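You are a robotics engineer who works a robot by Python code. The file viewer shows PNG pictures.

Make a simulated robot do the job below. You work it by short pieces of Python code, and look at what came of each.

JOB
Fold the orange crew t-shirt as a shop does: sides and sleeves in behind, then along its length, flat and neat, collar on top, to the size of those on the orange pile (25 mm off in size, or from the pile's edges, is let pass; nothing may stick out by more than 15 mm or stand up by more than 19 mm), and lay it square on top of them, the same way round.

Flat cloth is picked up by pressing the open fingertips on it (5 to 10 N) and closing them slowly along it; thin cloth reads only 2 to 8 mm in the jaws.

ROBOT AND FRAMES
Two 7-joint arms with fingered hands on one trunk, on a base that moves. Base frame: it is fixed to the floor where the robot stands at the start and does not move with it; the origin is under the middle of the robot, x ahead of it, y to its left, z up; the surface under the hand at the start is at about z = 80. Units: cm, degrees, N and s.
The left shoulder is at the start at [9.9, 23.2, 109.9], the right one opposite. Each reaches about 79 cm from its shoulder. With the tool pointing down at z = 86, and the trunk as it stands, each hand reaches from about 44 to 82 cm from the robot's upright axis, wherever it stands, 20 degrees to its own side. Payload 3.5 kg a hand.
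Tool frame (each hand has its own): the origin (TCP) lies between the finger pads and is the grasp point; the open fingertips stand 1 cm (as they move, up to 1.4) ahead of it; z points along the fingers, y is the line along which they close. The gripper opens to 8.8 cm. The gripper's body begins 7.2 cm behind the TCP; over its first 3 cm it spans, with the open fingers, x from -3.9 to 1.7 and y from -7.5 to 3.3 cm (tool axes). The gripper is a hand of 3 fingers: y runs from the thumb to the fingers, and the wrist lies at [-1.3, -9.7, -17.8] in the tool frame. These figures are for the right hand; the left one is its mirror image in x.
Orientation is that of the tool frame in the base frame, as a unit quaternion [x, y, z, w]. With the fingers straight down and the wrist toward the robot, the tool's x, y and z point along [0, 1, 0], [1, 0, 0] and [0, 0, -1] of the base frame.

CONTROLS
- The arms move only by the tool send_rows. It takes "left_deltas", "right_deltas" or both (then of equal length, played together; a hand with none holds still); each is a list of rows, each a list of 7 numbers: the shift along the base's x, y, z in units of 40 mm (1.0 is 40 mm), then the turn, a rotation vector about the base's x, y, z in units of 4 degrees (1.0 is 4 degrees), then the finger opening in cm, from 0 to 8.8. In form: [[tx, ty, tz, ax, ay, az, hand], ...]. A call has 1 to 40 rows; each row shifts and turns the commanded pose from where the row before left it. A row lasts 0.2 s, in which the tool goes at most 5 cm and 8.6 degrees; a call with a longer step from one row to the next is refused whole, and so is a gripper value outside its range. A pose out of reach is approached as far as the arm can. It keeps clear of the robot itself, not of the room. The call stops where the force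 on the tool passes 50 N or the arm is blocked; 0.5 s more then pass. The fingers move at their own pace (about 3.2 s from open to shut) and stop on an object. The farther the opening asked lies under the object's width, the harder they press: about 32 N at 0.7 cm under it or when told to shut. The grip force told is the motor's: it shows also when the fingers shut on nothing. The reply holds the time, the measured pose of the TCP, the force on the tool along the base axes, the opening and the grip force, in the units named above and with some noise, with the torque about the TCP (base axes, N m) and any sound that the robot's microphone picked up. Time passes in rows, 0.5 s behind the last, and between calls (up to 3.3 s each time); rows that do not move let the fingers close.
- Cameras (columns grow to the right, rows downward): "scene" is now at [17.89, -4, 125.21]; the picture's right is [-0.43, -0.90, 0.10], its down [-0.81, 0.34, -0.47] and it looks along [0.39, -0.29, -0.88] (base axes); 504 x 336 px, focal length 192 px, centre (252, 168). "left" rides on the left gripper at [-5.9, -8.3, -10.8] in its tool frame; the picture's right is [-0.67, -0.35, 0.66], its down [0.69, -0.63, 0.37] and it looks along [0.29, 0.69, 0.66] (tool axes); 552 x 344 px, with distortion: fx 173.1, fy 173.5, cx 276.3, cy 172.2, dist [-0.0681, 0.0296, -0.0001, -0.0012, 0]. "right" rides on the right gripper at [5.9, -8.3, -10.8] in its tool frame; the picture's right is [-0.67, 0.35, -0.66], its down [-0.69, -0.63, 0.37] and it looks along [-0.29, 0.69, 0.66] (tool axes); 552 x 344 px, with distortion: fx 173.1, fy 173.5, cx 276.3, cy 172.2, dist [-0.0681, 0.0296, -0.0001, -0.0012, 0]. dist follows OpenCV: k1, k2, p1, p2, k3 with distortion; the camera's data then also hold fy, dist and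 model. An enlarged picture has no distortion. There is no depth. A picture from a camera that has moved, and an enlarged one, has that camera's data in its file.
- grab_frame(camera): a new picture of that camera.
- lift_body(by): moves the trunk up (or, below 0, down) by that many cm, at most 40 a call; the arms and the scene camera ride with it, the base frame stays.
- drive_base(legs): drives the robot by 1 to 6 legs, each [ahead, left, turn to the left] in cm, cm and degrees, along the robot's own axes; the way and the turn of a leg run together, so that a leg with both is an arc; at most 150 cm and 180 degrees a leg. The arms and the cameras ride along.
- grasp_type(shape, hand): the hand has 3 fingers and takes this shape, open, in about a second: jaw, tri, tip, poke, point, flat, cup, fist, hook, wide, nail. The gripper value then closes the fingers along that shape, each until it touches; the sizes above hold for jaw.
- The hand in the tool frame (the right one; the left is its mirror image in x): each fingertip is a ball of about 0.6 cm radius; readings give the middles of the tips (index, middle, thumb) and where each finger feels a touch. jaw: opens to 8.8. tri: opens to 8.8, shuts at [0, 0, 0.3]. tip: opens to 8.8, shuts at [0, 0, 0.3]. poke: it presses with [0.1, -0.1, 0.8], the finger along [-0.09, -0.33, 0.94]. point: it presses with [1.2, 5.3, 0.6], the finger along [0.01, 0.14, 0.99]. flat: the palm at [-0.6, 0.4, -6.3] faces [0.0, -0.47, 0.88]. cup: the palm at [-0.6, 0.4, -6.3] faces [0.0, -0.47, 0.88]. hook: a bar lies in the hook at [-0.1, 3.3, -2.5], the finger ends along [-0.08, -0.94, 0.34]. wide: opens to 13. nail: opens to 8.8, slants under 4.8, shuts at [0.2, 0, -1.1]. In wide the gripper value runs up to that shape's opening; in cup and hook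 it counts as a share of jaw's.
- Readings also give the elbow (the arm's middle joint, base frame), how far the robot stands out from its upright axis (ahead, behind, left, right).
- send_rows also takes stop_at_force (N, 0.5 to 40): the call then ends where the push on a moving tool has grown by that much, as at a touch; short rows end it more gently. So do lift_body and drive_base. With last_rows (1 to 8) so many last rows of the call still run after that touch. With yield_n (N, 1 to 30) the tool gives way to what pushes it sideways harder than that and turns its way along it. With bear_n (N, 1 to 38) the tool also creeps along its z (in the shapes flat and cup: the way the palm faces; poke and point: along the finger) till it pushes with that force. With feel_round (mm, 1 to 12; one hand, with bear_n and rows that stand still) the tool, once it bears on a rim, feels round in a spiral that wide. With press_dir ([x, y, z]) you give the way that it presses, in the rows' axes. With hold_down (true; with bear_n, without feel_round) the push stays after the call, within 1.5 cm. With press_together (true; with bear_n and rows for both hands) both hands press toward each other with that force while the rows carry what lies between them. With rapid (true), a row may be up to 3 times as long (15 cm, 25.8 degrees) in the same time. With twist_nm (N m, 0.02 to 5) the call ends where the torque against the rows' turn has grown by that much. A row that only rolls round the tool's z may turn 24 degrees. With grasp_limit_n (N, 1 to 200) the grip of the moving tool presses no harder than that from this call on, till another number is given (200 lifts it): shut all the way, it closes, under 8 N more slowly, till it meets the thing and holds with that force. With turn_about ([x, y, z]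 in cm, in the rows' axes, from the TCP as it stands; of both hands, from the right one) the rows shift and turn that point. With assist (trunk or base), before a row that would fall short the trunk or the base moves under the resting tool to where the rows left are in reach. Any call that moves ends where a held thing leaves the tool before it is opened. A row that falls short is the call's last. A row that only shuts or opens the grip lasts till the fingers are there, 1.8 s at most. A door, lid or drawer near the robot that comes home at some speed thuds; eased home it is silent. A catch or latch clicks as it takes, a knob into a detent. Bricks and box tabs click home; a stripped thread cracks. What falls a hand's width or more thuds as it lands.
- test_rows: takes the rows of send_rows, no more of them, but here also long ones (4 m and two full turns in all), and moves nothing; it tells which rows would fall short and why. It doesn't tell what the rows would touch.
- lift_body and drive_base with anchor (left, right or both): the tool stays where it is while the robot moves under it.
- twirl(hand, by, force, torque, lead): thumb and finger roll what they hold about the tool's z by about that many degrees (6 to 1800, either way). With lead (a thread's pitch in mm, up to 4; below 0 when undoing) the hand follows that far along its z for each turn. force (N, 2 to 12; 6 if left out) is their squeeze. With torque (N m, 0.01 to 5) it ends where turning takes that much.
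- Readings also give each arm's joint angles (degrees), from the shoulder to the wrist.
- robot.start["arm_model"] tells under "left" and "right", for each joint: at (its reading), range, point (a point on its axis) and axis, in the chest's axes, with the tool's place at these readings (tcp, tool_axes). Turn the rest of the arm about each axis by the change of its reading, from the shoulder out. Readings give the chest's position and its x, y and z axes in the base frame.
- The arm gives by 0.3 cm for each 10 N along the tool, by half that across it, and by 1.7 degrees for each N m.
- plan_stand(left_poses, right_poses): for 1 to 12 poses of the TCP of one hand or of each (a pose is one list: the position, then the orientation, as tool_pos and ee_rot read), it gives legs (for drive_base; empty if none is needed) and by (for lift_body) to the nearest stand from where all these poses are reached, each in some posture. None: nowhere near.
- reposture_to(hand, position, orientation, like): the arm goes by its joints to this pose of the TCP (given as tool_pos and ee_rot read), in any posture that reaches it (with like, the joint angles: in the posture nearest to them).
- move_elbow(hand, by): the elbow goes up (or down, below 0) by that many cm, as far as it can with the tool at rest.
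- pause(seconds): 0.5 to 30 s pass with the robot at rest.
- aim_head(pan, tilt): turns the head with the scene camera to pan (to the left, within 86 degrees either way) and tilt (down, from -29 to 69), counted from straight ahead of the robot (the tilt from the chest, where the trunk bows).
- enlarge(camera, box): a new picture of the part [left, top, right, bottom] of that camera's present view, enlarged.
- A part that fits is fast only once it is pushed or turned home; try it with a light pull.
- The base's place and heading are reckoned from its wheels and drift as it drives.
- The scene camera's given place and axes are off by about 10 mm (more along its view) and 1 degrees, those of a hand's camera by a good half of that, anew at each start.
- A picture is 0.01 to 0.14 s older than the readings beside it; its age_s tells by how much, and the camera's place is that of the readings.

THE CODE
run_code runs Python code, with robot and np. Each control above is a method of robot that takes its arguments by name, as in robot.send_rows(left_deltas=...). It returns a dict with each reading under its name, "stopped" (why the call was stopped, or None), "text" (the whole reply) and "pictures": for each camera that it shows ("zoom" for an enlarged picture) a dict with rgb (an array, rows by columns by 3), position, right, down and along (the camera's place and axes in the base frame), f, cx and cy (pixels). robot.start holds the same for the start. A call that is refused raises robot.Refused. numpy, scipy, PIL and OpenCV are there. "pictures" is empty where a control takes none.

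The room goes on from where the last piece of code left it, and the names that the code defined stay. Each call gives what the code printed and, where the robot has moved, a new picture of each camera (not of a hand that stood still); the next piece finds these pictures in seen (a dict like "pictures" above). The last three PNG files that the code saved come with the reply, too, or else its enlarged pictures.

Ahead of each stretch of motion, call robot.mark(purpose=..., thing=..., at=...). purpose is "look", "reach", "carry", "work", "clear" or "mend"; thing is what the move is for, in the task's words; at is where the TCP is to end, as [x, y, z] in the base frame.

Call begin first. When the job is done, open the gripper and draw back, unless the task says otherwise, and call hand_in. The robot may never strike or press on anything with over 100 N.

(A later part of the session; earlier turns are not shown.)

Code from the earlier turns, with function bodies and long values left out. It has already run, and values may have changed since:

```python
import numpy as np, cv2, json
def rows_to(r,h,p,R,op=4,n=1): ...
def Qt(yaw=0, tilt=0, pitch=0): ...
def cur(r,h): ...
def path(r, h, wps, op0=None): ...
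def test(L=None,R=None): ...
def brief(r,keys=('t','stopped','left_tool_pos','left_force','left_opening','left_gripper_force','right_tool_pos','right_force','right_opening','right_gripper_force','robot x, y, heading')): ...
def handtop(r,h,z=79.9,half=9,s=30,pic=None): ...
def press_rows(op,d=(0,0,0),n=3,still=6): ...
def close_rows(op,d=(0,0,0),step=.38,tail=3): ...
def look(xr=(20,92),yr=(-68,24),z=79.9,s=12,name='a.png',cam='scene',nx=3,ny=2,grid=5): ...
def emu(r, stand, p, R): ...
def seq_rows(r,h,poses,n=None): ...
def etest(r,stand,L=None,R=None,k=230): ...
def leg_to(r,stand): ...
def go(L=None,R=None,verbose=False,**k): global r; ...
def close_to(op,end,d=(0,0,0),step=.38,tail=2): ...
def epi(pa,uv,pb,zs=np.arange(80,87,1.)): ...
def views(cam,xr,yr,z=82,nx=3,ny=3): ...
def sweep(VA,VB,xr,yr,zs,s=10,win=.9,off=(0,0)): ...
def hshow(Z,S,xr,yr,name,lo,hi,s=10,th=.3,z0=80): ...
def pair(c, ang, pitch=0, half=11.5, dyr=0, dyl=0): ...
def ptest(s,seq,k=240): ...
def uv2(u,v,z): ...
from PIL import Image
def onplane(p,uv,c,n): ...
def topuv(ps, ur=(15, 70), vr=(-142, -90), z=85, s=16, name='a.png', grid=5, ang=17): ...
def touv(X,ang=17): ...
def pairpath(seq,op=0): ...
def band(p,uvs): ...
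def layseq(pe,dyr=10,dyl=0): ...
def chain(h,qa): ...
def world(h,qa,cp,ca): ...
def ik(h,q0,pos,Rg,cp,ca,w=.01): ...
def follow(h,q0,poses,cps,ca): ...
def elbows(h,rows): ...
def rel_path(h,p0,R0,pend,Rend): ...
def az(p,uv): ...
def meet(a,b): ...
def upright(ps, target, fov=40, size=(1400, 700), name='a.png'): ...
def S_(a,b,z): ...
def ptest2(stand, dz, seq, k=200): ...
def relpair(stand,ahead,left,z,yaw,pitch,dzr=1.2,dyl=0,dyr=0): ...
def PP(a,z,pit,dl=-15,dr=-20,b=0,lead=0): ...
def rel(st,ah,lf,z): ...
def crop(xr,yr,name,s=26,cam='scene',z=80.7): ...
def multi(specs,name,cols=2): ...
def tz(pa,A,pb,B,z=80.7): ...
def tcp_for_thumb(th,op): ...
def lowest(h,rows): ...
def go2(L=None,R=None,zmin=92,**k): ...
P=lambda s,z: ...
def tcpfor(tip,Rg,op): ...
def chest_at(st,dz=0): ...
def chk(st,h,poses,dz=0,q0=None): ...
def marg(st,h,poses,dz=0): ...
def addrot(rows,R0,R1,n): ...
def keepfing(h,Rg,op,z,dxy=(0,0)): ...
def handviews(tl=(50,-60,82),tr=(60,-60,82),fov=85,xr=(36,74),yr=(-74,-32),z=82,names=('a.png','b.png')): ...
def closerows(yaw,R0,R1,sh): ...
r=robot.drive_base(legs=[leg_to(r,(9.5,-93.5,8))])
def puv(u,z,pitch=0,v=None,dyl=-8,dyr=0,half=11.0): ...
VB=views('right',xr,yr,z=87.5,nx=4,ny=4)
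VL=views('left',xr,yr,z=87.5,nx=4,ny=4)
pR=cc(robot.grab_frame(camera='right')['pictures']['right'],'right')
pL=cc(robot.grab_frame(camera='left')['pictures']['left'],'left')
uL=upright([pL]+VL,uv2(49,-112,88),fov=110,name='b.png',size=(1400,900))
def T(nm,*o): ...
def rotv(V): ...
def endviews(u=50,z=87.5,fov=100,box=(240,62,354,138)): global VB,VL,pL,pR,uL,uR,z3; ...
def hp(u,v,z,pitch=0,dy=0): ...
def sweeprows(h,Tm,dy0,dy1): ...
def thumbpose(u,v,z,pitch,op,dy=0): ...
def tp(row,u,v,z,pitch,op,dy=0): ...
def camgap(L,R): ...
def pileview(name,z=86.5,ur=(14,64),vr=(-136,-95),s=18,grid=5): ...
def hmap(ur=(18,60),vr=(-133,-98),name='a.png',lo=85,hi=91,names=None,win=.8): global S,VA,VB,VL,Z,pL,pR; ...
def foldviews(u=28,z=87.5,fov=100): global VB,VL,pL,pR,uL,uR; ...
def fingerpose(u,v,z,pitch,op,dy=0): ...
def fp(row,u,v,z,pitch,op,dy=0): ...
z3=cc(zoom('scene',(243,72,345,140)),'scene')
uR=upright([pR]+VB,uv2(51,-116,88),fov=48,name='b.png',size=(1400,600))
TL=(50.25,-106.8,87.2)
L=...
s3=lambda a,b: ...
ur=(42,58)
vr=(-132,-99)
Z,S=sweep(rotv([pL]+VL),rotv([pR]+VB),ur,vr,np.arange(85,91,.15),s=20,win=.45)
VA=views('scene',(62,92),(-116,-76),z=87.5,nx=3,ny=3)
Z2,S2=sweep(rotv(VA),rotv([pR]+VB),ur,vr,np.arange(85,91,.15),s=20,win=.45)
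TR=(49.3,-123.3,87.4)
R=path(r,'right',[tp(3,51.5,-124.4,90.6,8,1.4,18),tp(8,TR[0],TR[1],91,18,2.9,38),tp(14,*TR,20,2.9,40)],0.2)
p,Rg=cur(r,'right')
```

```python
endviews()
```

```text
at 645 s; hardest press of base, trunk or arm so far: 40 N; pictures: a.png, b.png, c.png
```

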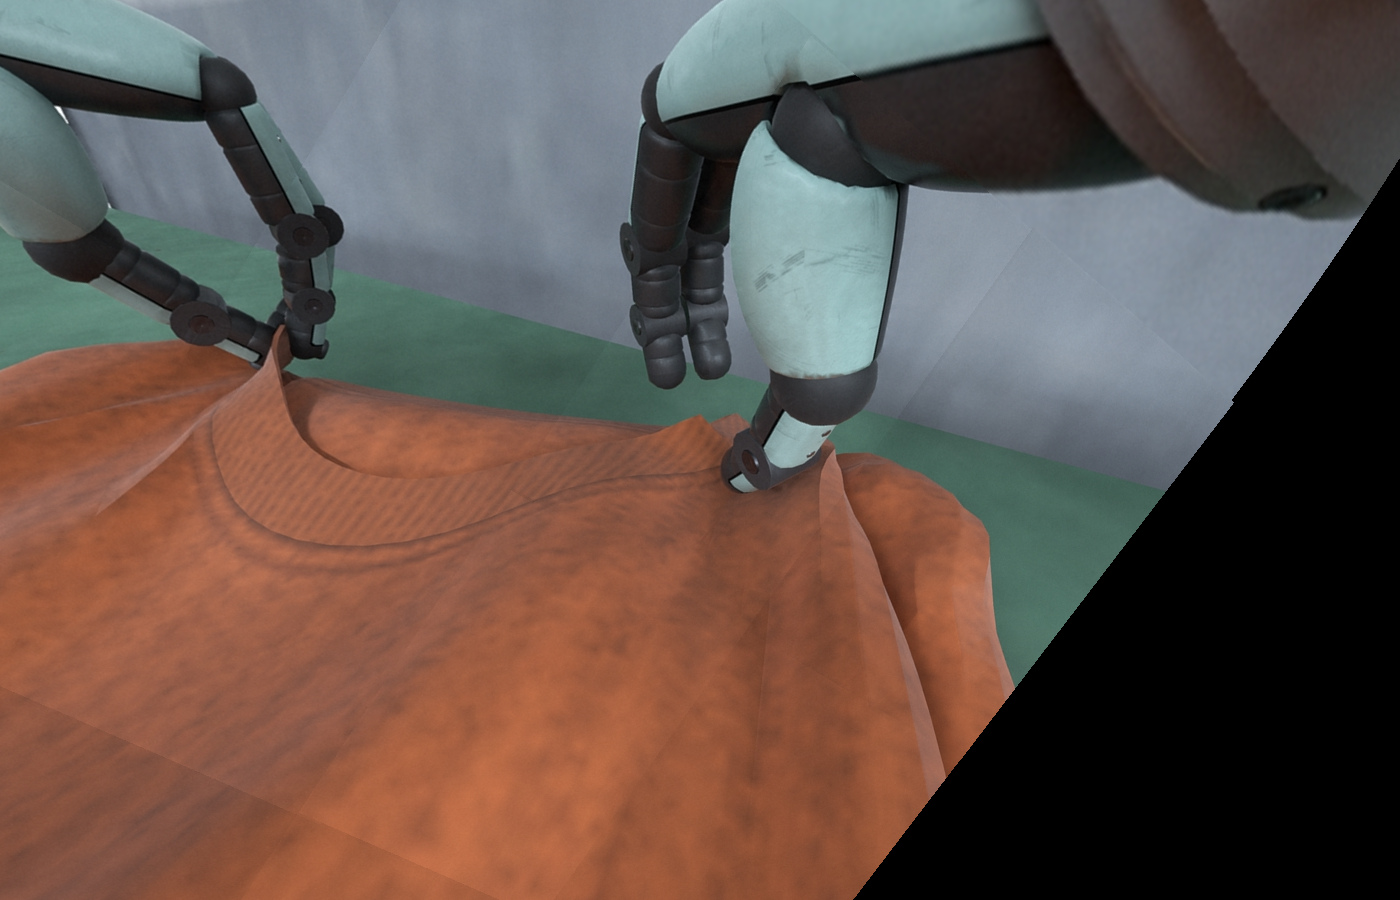

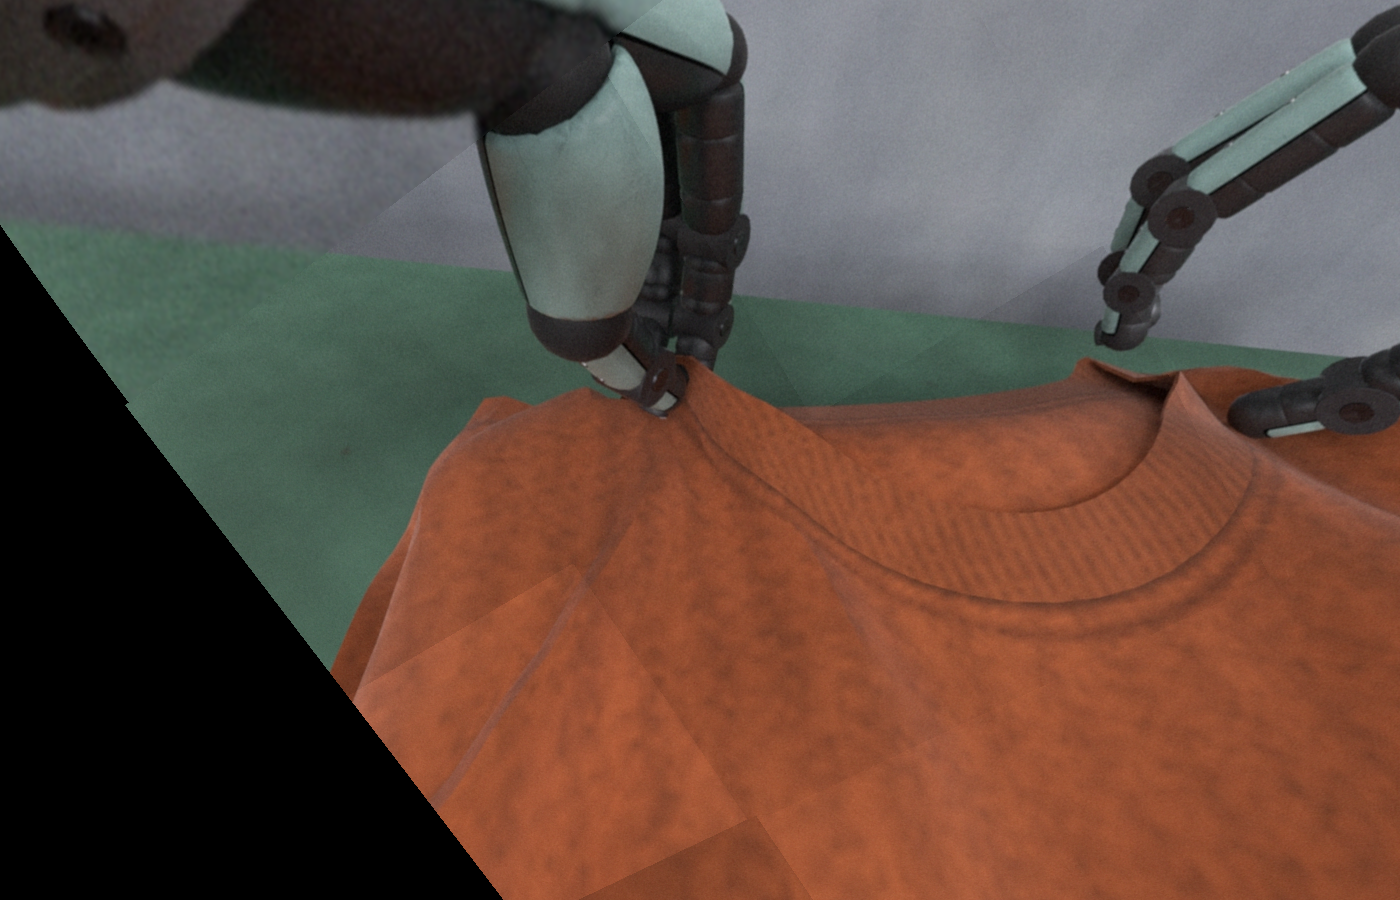

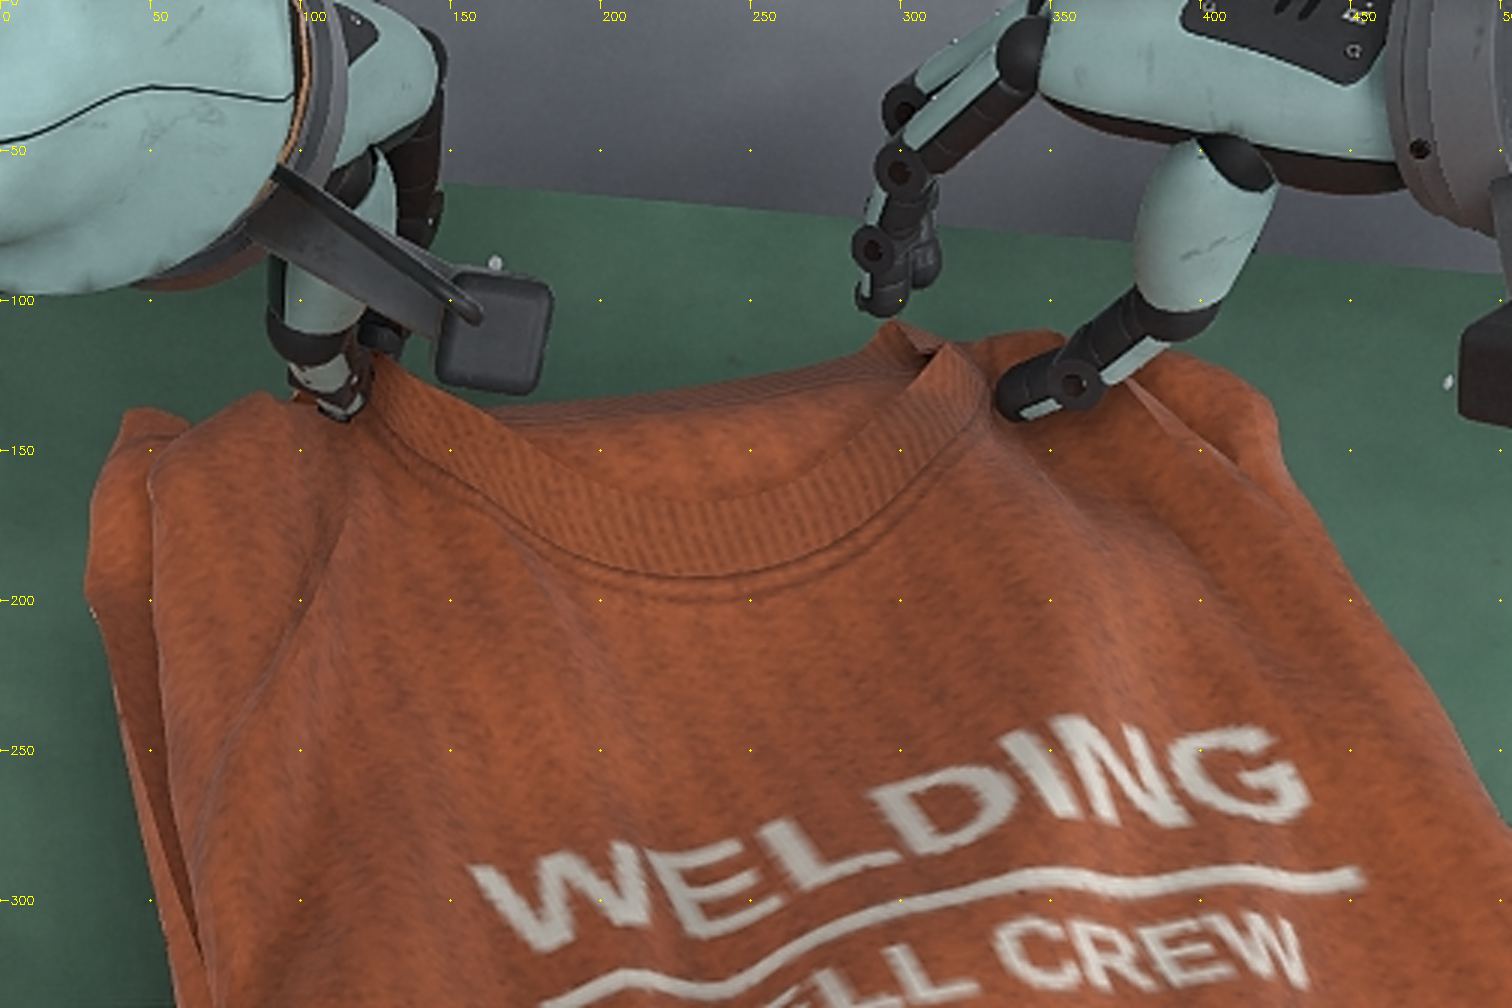

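```python
TR=(49.3,-123.3,87.4)
robot.mark(purpose="reach",thing="orange crew t-shirt (collar)",at=[float(x) for x in thumbpose(*TR,19,0.5,40)[0]])
R_=path(r,'right',[tp(3,*TR,6,2.9,40),tp(5,*TR,6,2.6,40),tp(9,*TR,10,1.5,40),tp(13,*TR,19,0.5,40)],2.9)+[[0,0,0,0,0,0,0]]*3
go2(None,R_,grasp_limit_n=12)
print(r['text'])
endviews()
```

```text
t: 649.8 | stopped: None | left_tool_pos: [80.31, -87.56, 88.79] | left_force: [0.5, 1.0, -0.7] | left_opening: 0.43 | left_gripper_force: 12.2 | right_tool_pos: [83.59, -102.87, 87.61] | right_force: [0.5, -0.3, 1.1] | right_opening: 0.34 | right_gripper_force: 12.1 | robot x, y, heading: [9.24, -93.57, 7.4]
elbows [46.0, -64.0, 106.5] [49.9, -127.3, 105.0]
t: 649.8
left_tool_pos: [80.31, -87.56, 88.79]
left_ee_rot: [0.782, 0.615, 0.06, 0.082]
left_force: [0.5, 1.0, -0.7]
left_mean force: [0.49, 1.01, -0.72]
left_moment: [-0.23, -0.06, -0.19]
left_opening: 0.43
left_gripper_force: 12.2
left_shape: jaw
left_fingertips: [[-0.49, 0.72, 0.33], [0.88, 0.48, 0.19], [-0.11, -0.27, 0.11]]
left_joint angles: [94.8, 27.0, -73.1, 62.6, 67.1, -56.4, 63.0]
left_elbow: [46.0, -64.0, 106.5]
right_tool_pos: [83.59, -102.87, 87.61]
right_ee_rot: [0.279, 0.946, 0.158, 0.045]
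right_force: [0.5, -0.3, 1.1]
right_mean force: [0.4, 0.29, 1.07]
right_moment: [0.0, -0.12, 0.23]
right_opening: 0.34
right_gripper_force: 12.1
right_shape: jaw
right_fingertips: [[0.53, 0.72, 0.25], [-0.9, 0.35, 0.22], [-0.01, -0.39, 0.06]]
right_joint angles: [82.0, 51.8, -66.9, 56.8, 136.6, -44.2, -38.1]
right_elbow: [49.9, -127.3, 105.0]
right joints allow a turn about the tool's z of: [20.0, -20.0]
trunk travel left (down, up): [-16.5, 28.9]
robot x, y, heading: [9.24, -93.57, 7.4]
stands out: [76.0, 26.0, 32.0, 45.0]
chest position: [13.59, -93.21, 108.41]
chest axes: [[0.9668, 0.1241, -0.2234], [-0.1271, 0.9919, 0.0009], [0.2217, 0.0276, 0.9747]]
head pan, tilt: [0.0, 45.0]
hardest press of base, trunk or arm so far: 40 N
stops so far: 3
at 655 s; hardest press of base, trunk or arm so far: 40 N; pictures: scene, right, a.png, b.png, c.png
```

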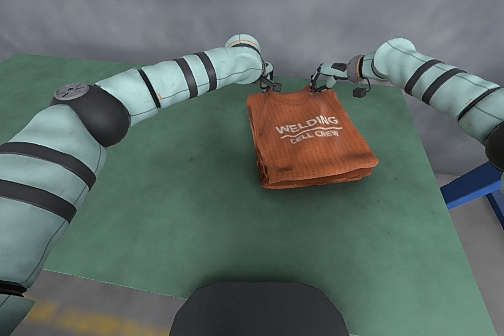

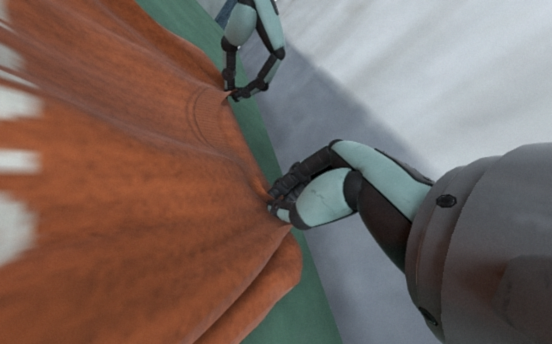

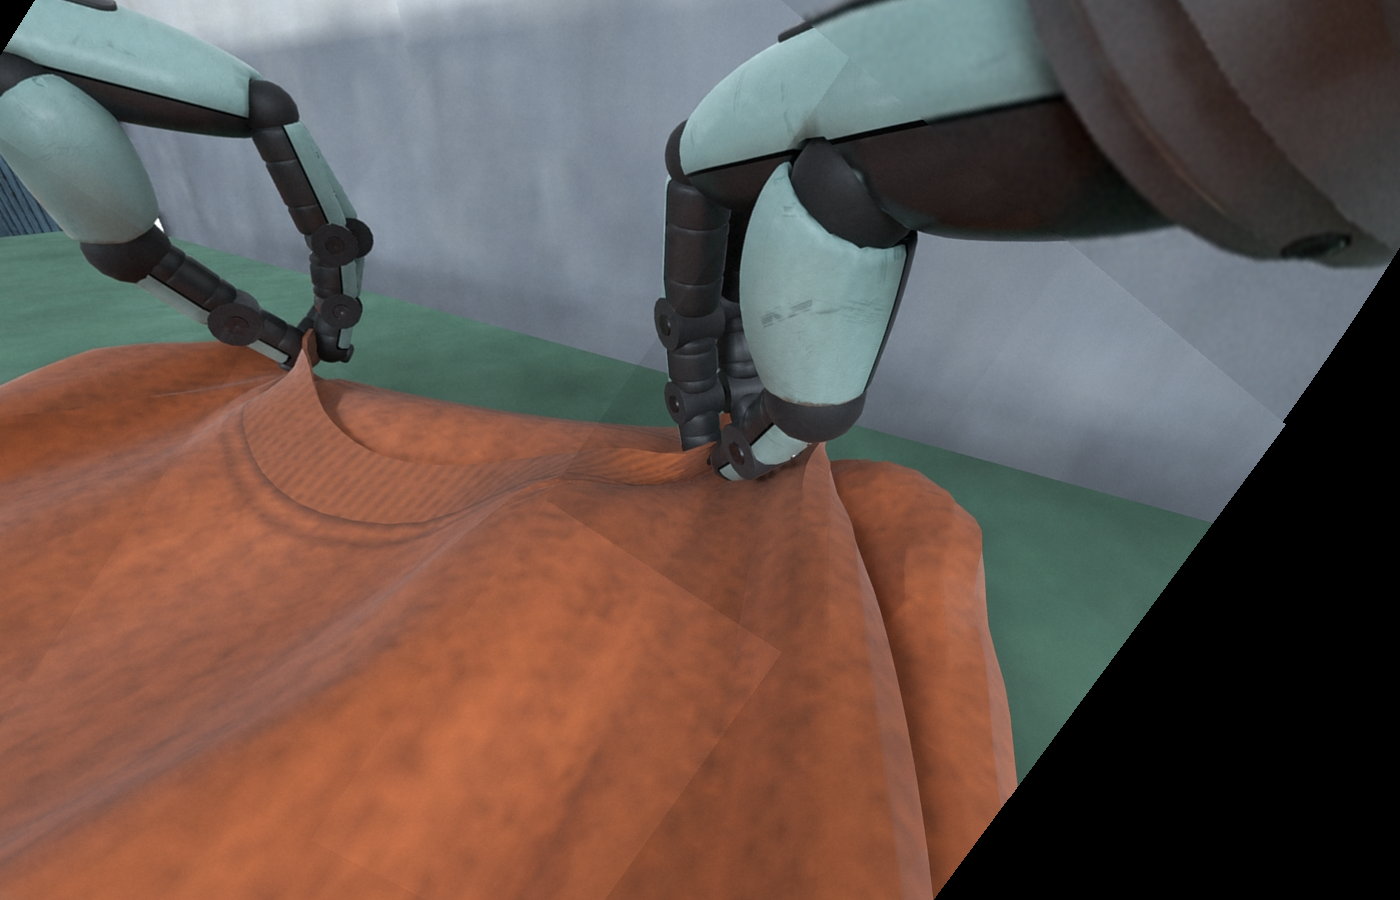

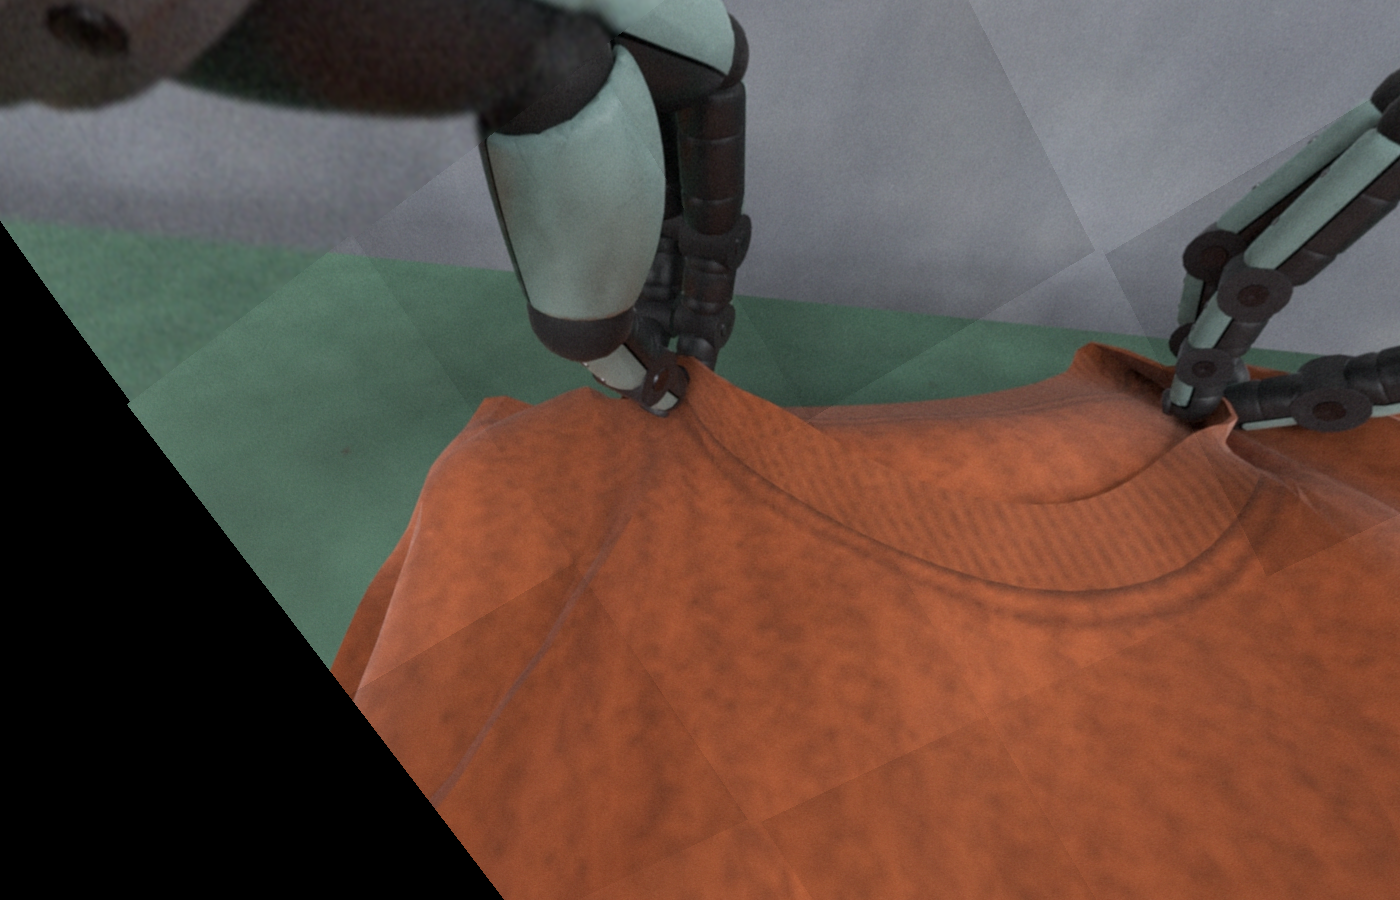

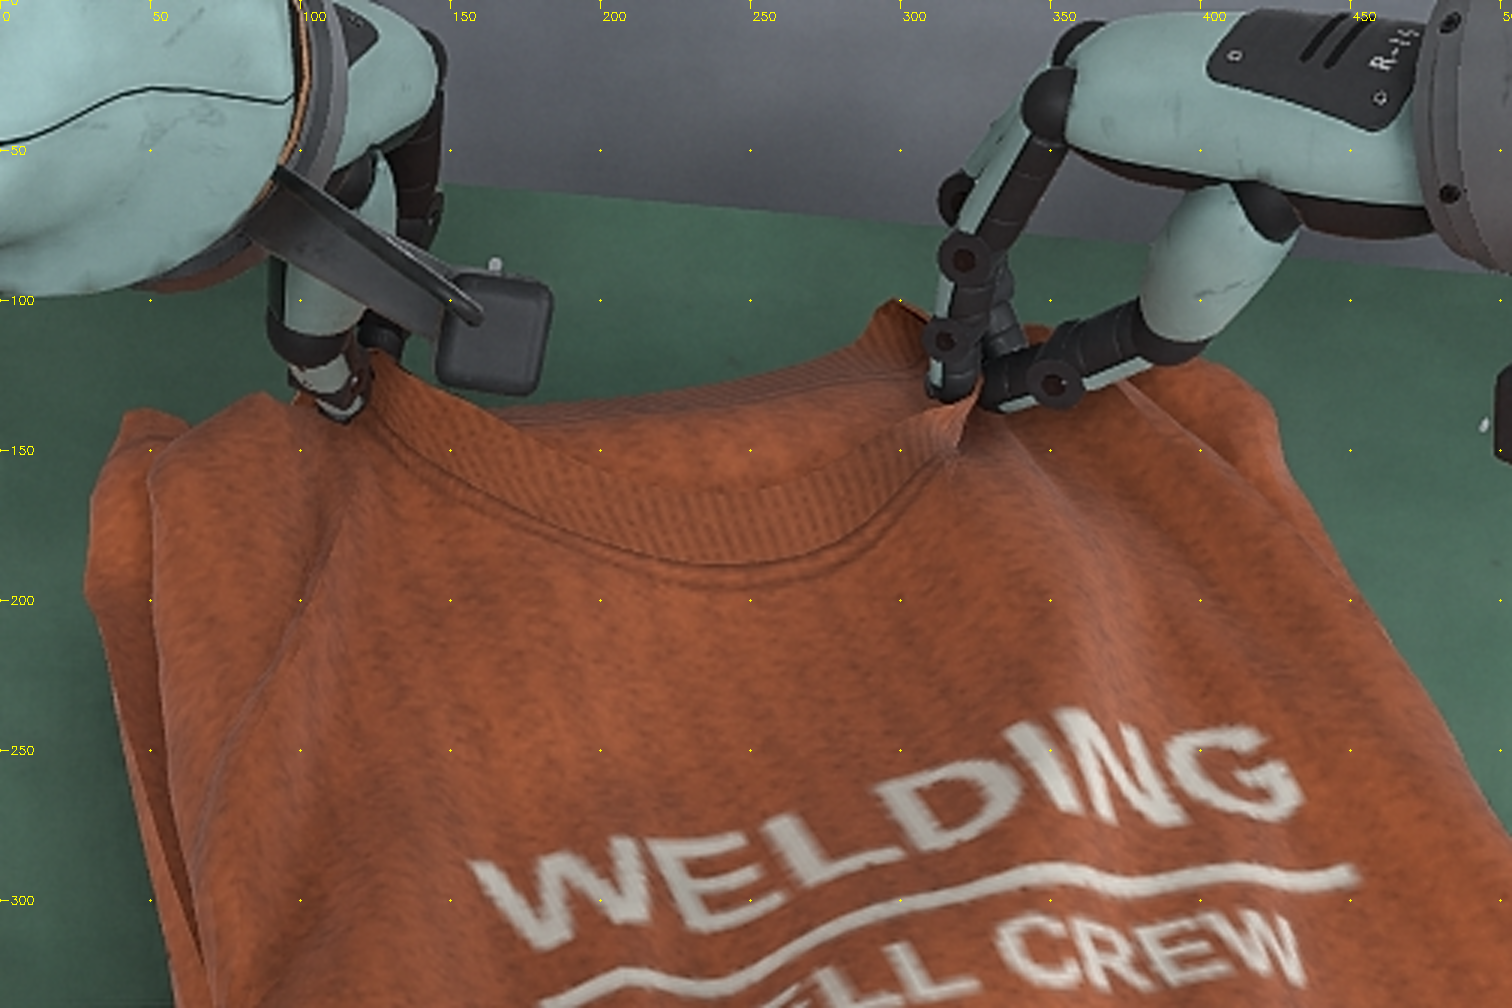

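```python
print(touv(cur(r,'right')[0]),touv(cur(r,'left')[0]))
pR1=hp(51.4,-123.3,89.5,10,35);pL1=hp(51.5,-107.1,89.4,8,-30)
robot.mark(purpose="work",thing="orange crew t-shirt (collar)",at=[float(x) for x in pR1[0]])
R_=path(r,'right',[(3,*hp(50.2,-122.9,89.0,16,39),0),(7,*pR1,0)],0)
L_=path(r,'left',[(7,*pL1,0)],0)
camgap(L_,R_)
go2(L_,R_)
endviews()
```

```text
[  49.86123729 -122.81442104   87.61      ] [  51.20076849 -107.21441604   88.79      ]
cams 18.7 16.9
t: 657.1 | stopped: None | left_tool_pos: [80.53, -87.36, 89.43] | left_force: [1.3, -0.3, -1.5] | left_opening: 0.43 | left_gripper_force: 11.8 | right_tool_pos: [85.2, -102.94, 89.47] | right_force: [-1.7, -0.3, -0.1] | right_opening: 0.27 | right_gripper_force: 12.4 | robot x, y, heading: [9.24, -93.57, 7.4]
elbows [46.3, -65.2, 107.3] [51.2, -124.3, 108.1]
at 657 s; hardest press of base, trunk or arm so far: 40 N; pictures: scene, right, left, a.png, b.png, c.png
```

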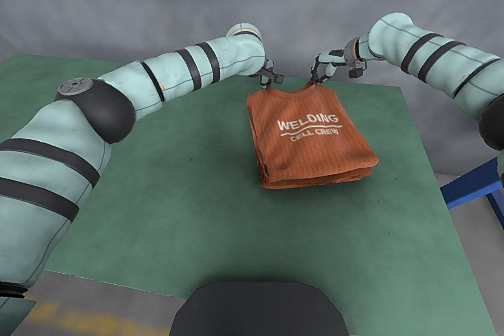

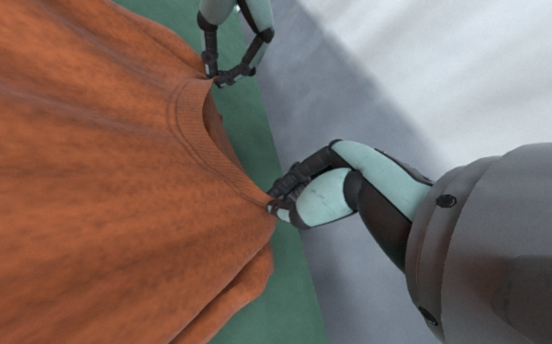

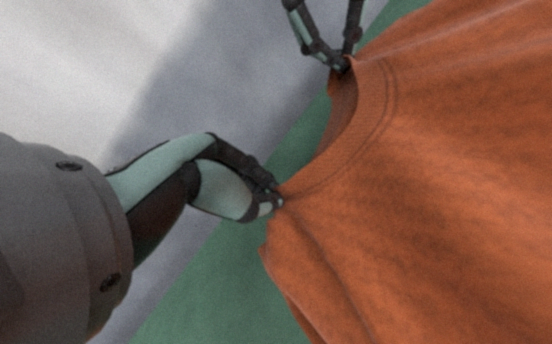

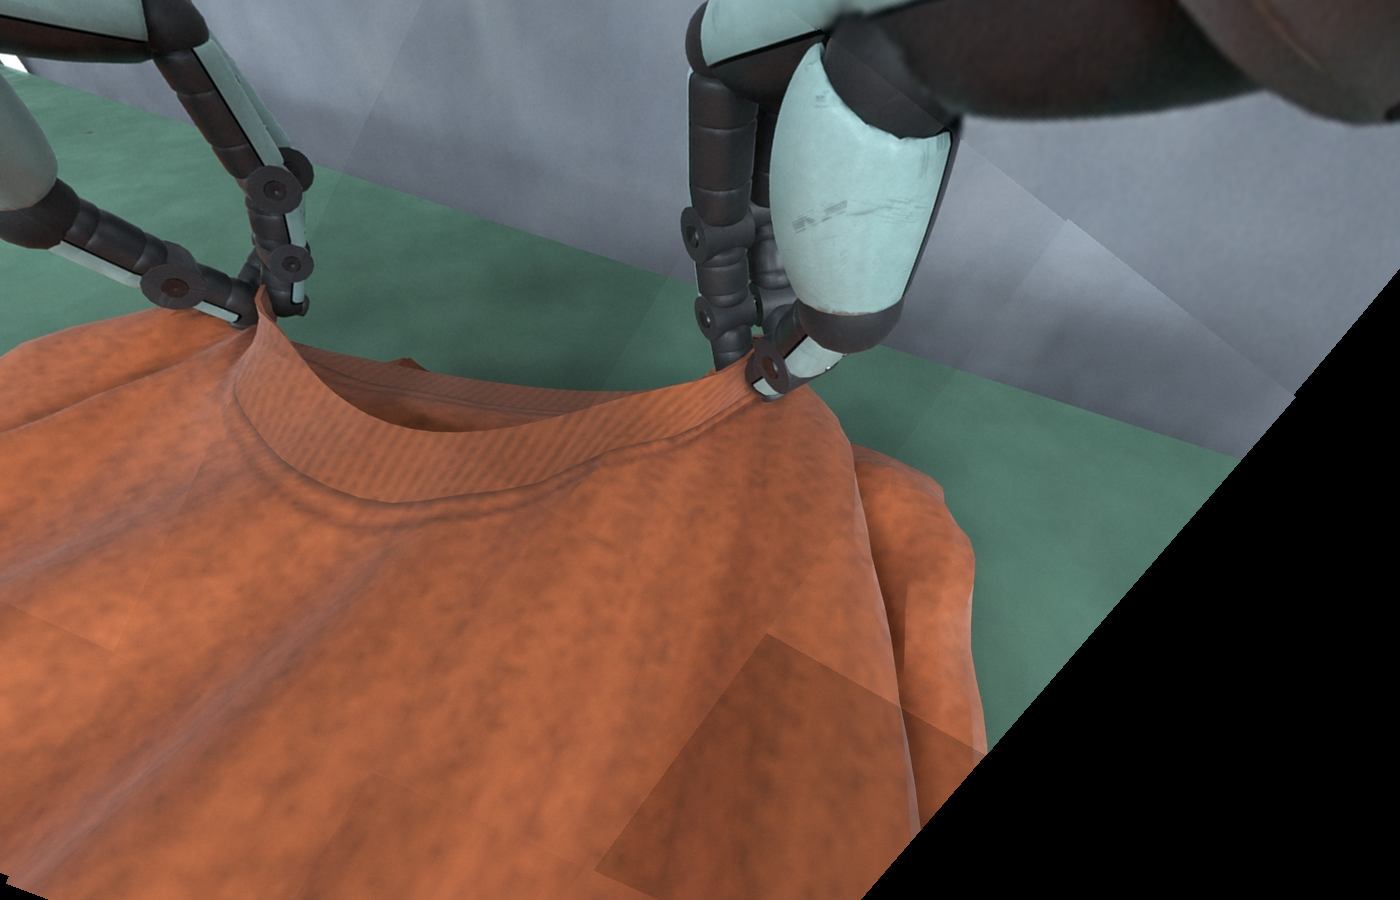

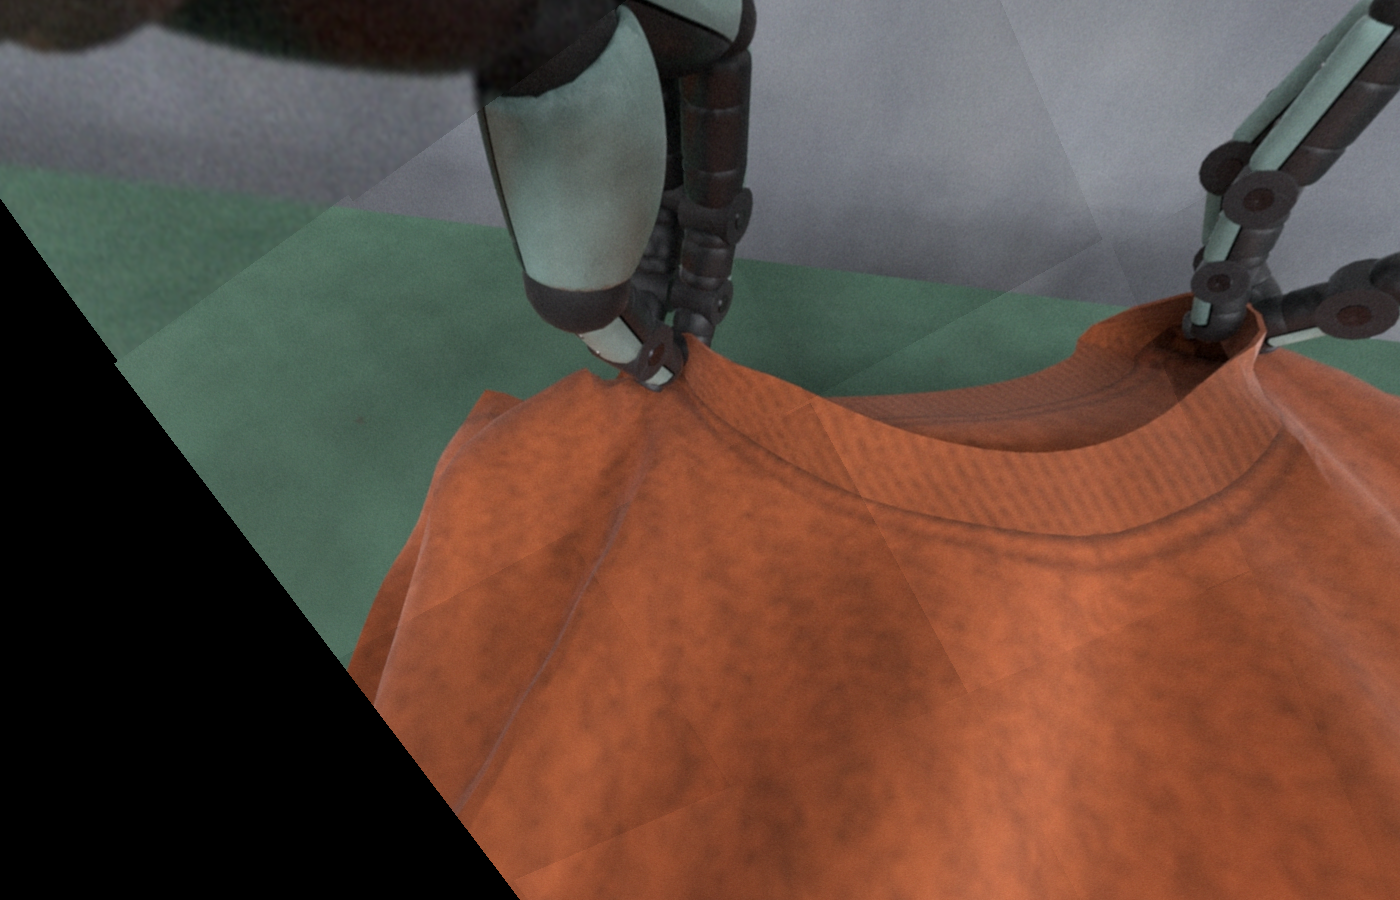

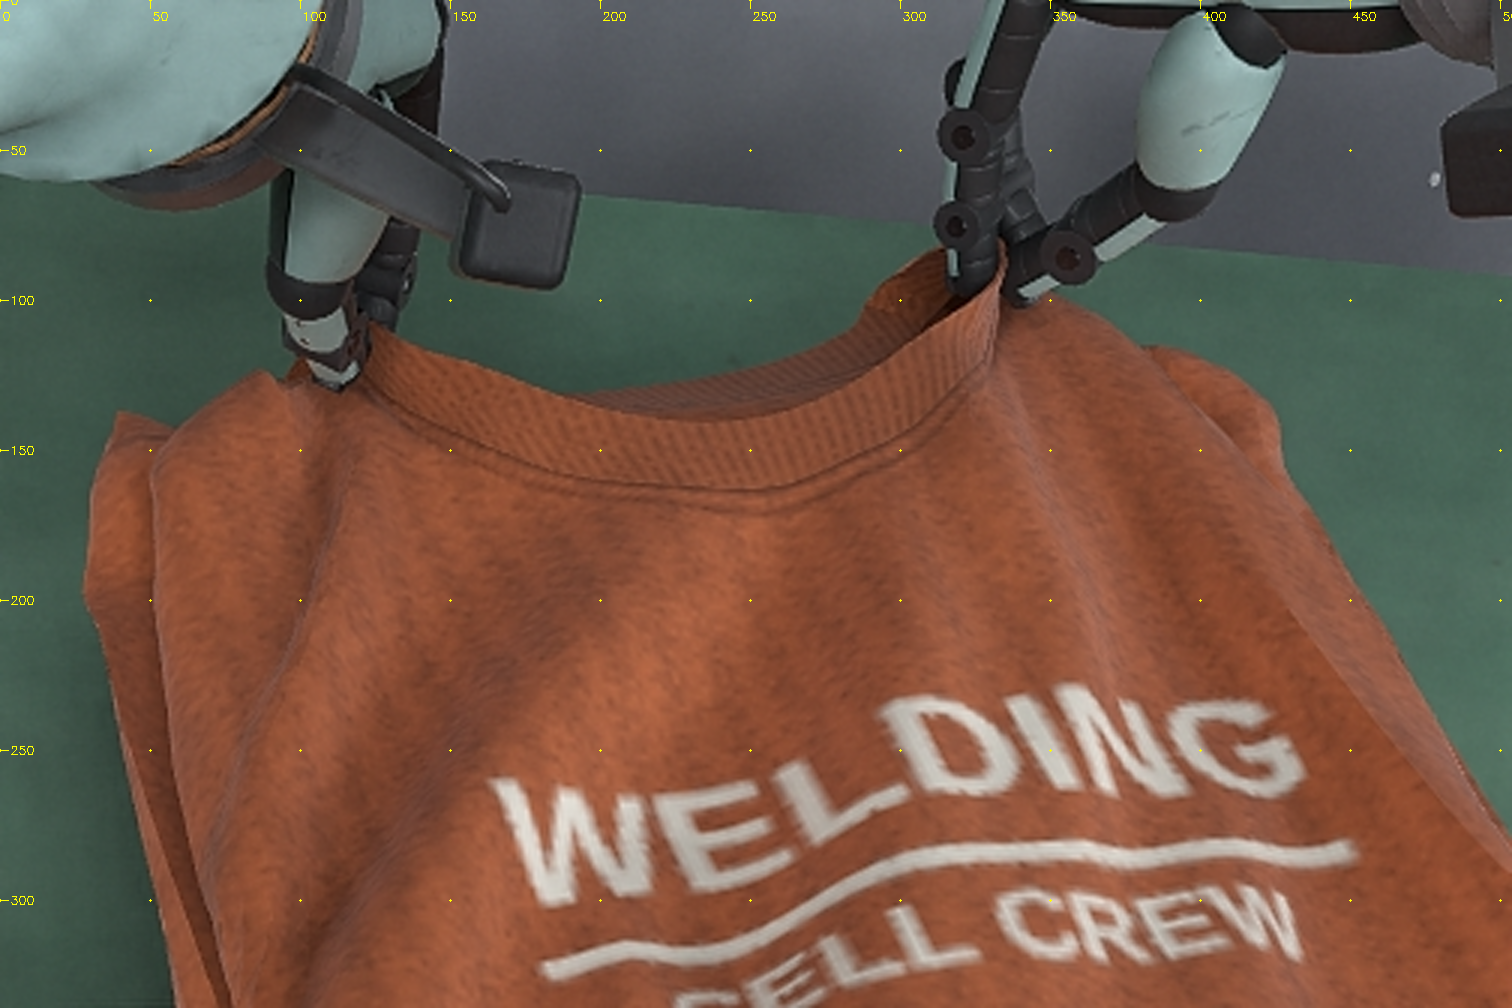

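```python
V=pileview('a.png',z=87.5)
topuv([pL]+VL,ur=(36,60),vr=(-133,-98),z=88,s=28,name='b.png');topuv([pR]+VB,ur=(36,60),vr=(-133,-98),z=88,s=28,name='c.png')
```

```text
at 657 s; hardest press of base, trunk or arm so far: 40 N; pictures: a.png, b.png, c.png
```

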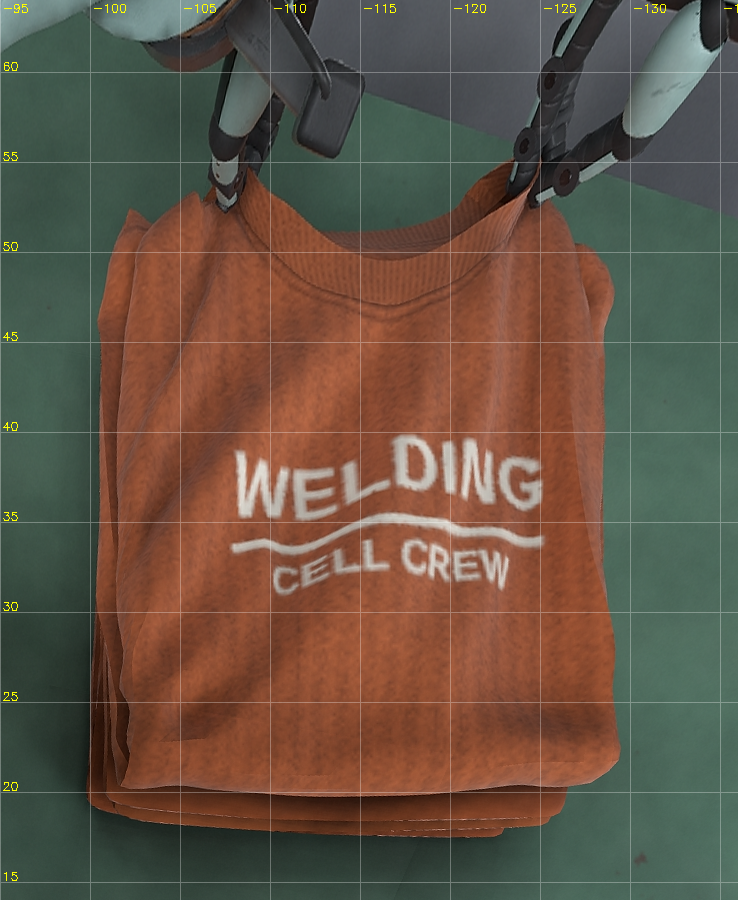

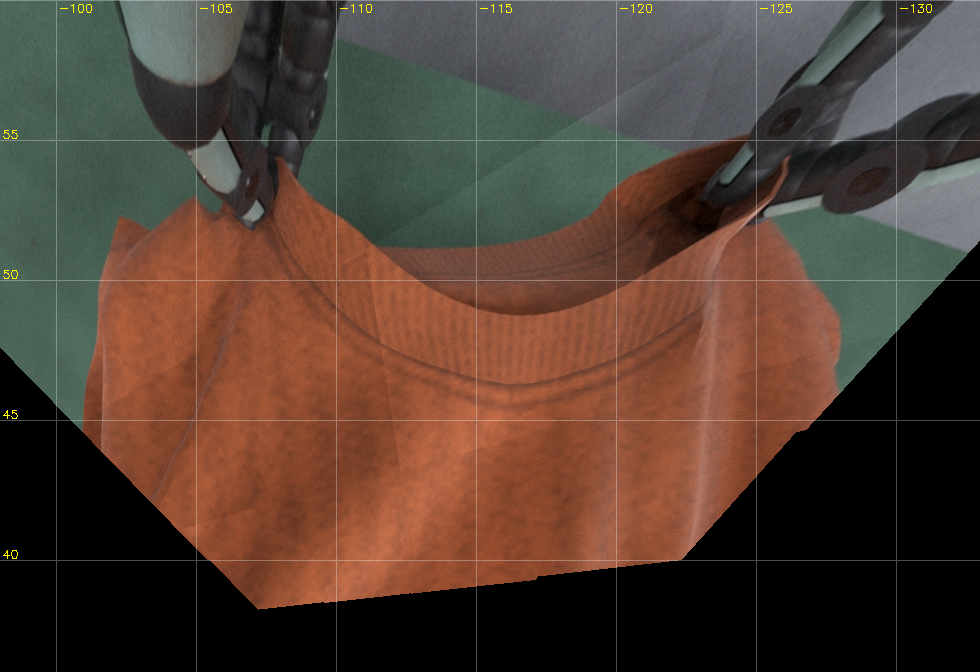

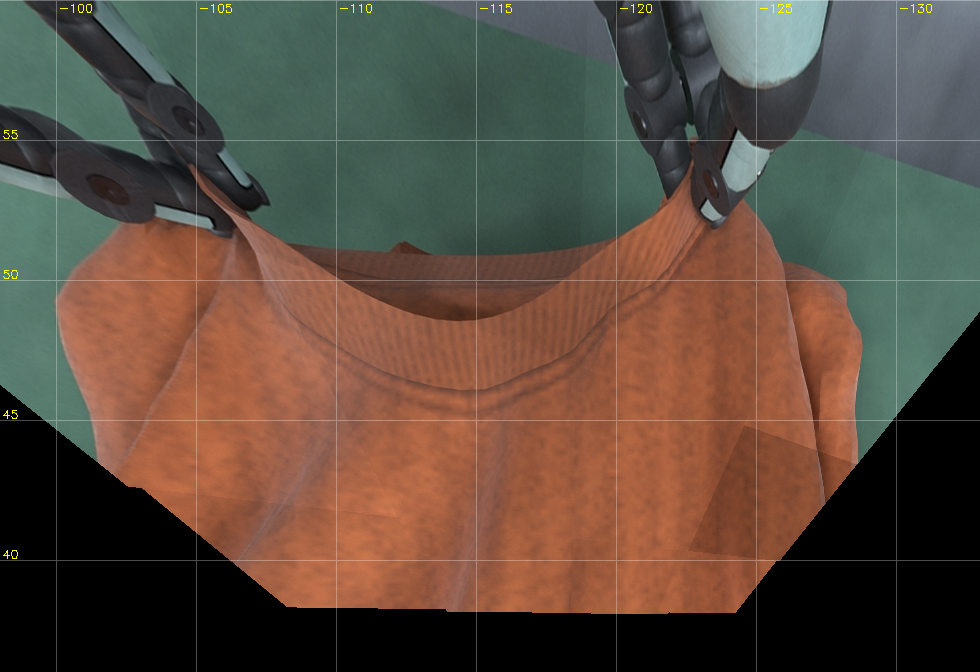

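```python
pR1=hp(53.4,-124.3,89.5,9,30);pL1=hp(54.0,-106.7,89.5,9,-26)
robot.mark(purpose="work",thing="orange crew t-shirt (collar)",at=[float(x) for x in pR1[0]])
R_=path(r,'right',[(9,*pR1,0)],0)
L_=path(r,'left',[(9,*pL1,0)],0)
camgap(L_,R_)
go2(L_,R_)
V=pileview('d.png',z=87.5)
endviews(u=52)
Image.open('d.png').save('c.png')
```

```text
cams 16.9 16.5
t: 660.0 | stopped: None | left_tool_pos: [82.83, -86.19, 89.57] | left_force: [0.1, -0.7, -1.8] | left_opening: 0.42 | left_gripper_force: 11.7 | right_tool_pos: [87.4, -103.23, 89.54] | right_force: [-1.0, -0.9, -0.4] | right_opening: 0.27 | right_gripper_force: 11.3 | robot x, y, heading: [9.24, -93.57, 7.4]
elbows [46.4, -67.0, 107.2] [51.9, -121.5, 108.1]
at 661 s; hardest press of base, trunk or arm so far: 40 N; pictures: scene, right, left, a.png, b.png, c.png
```

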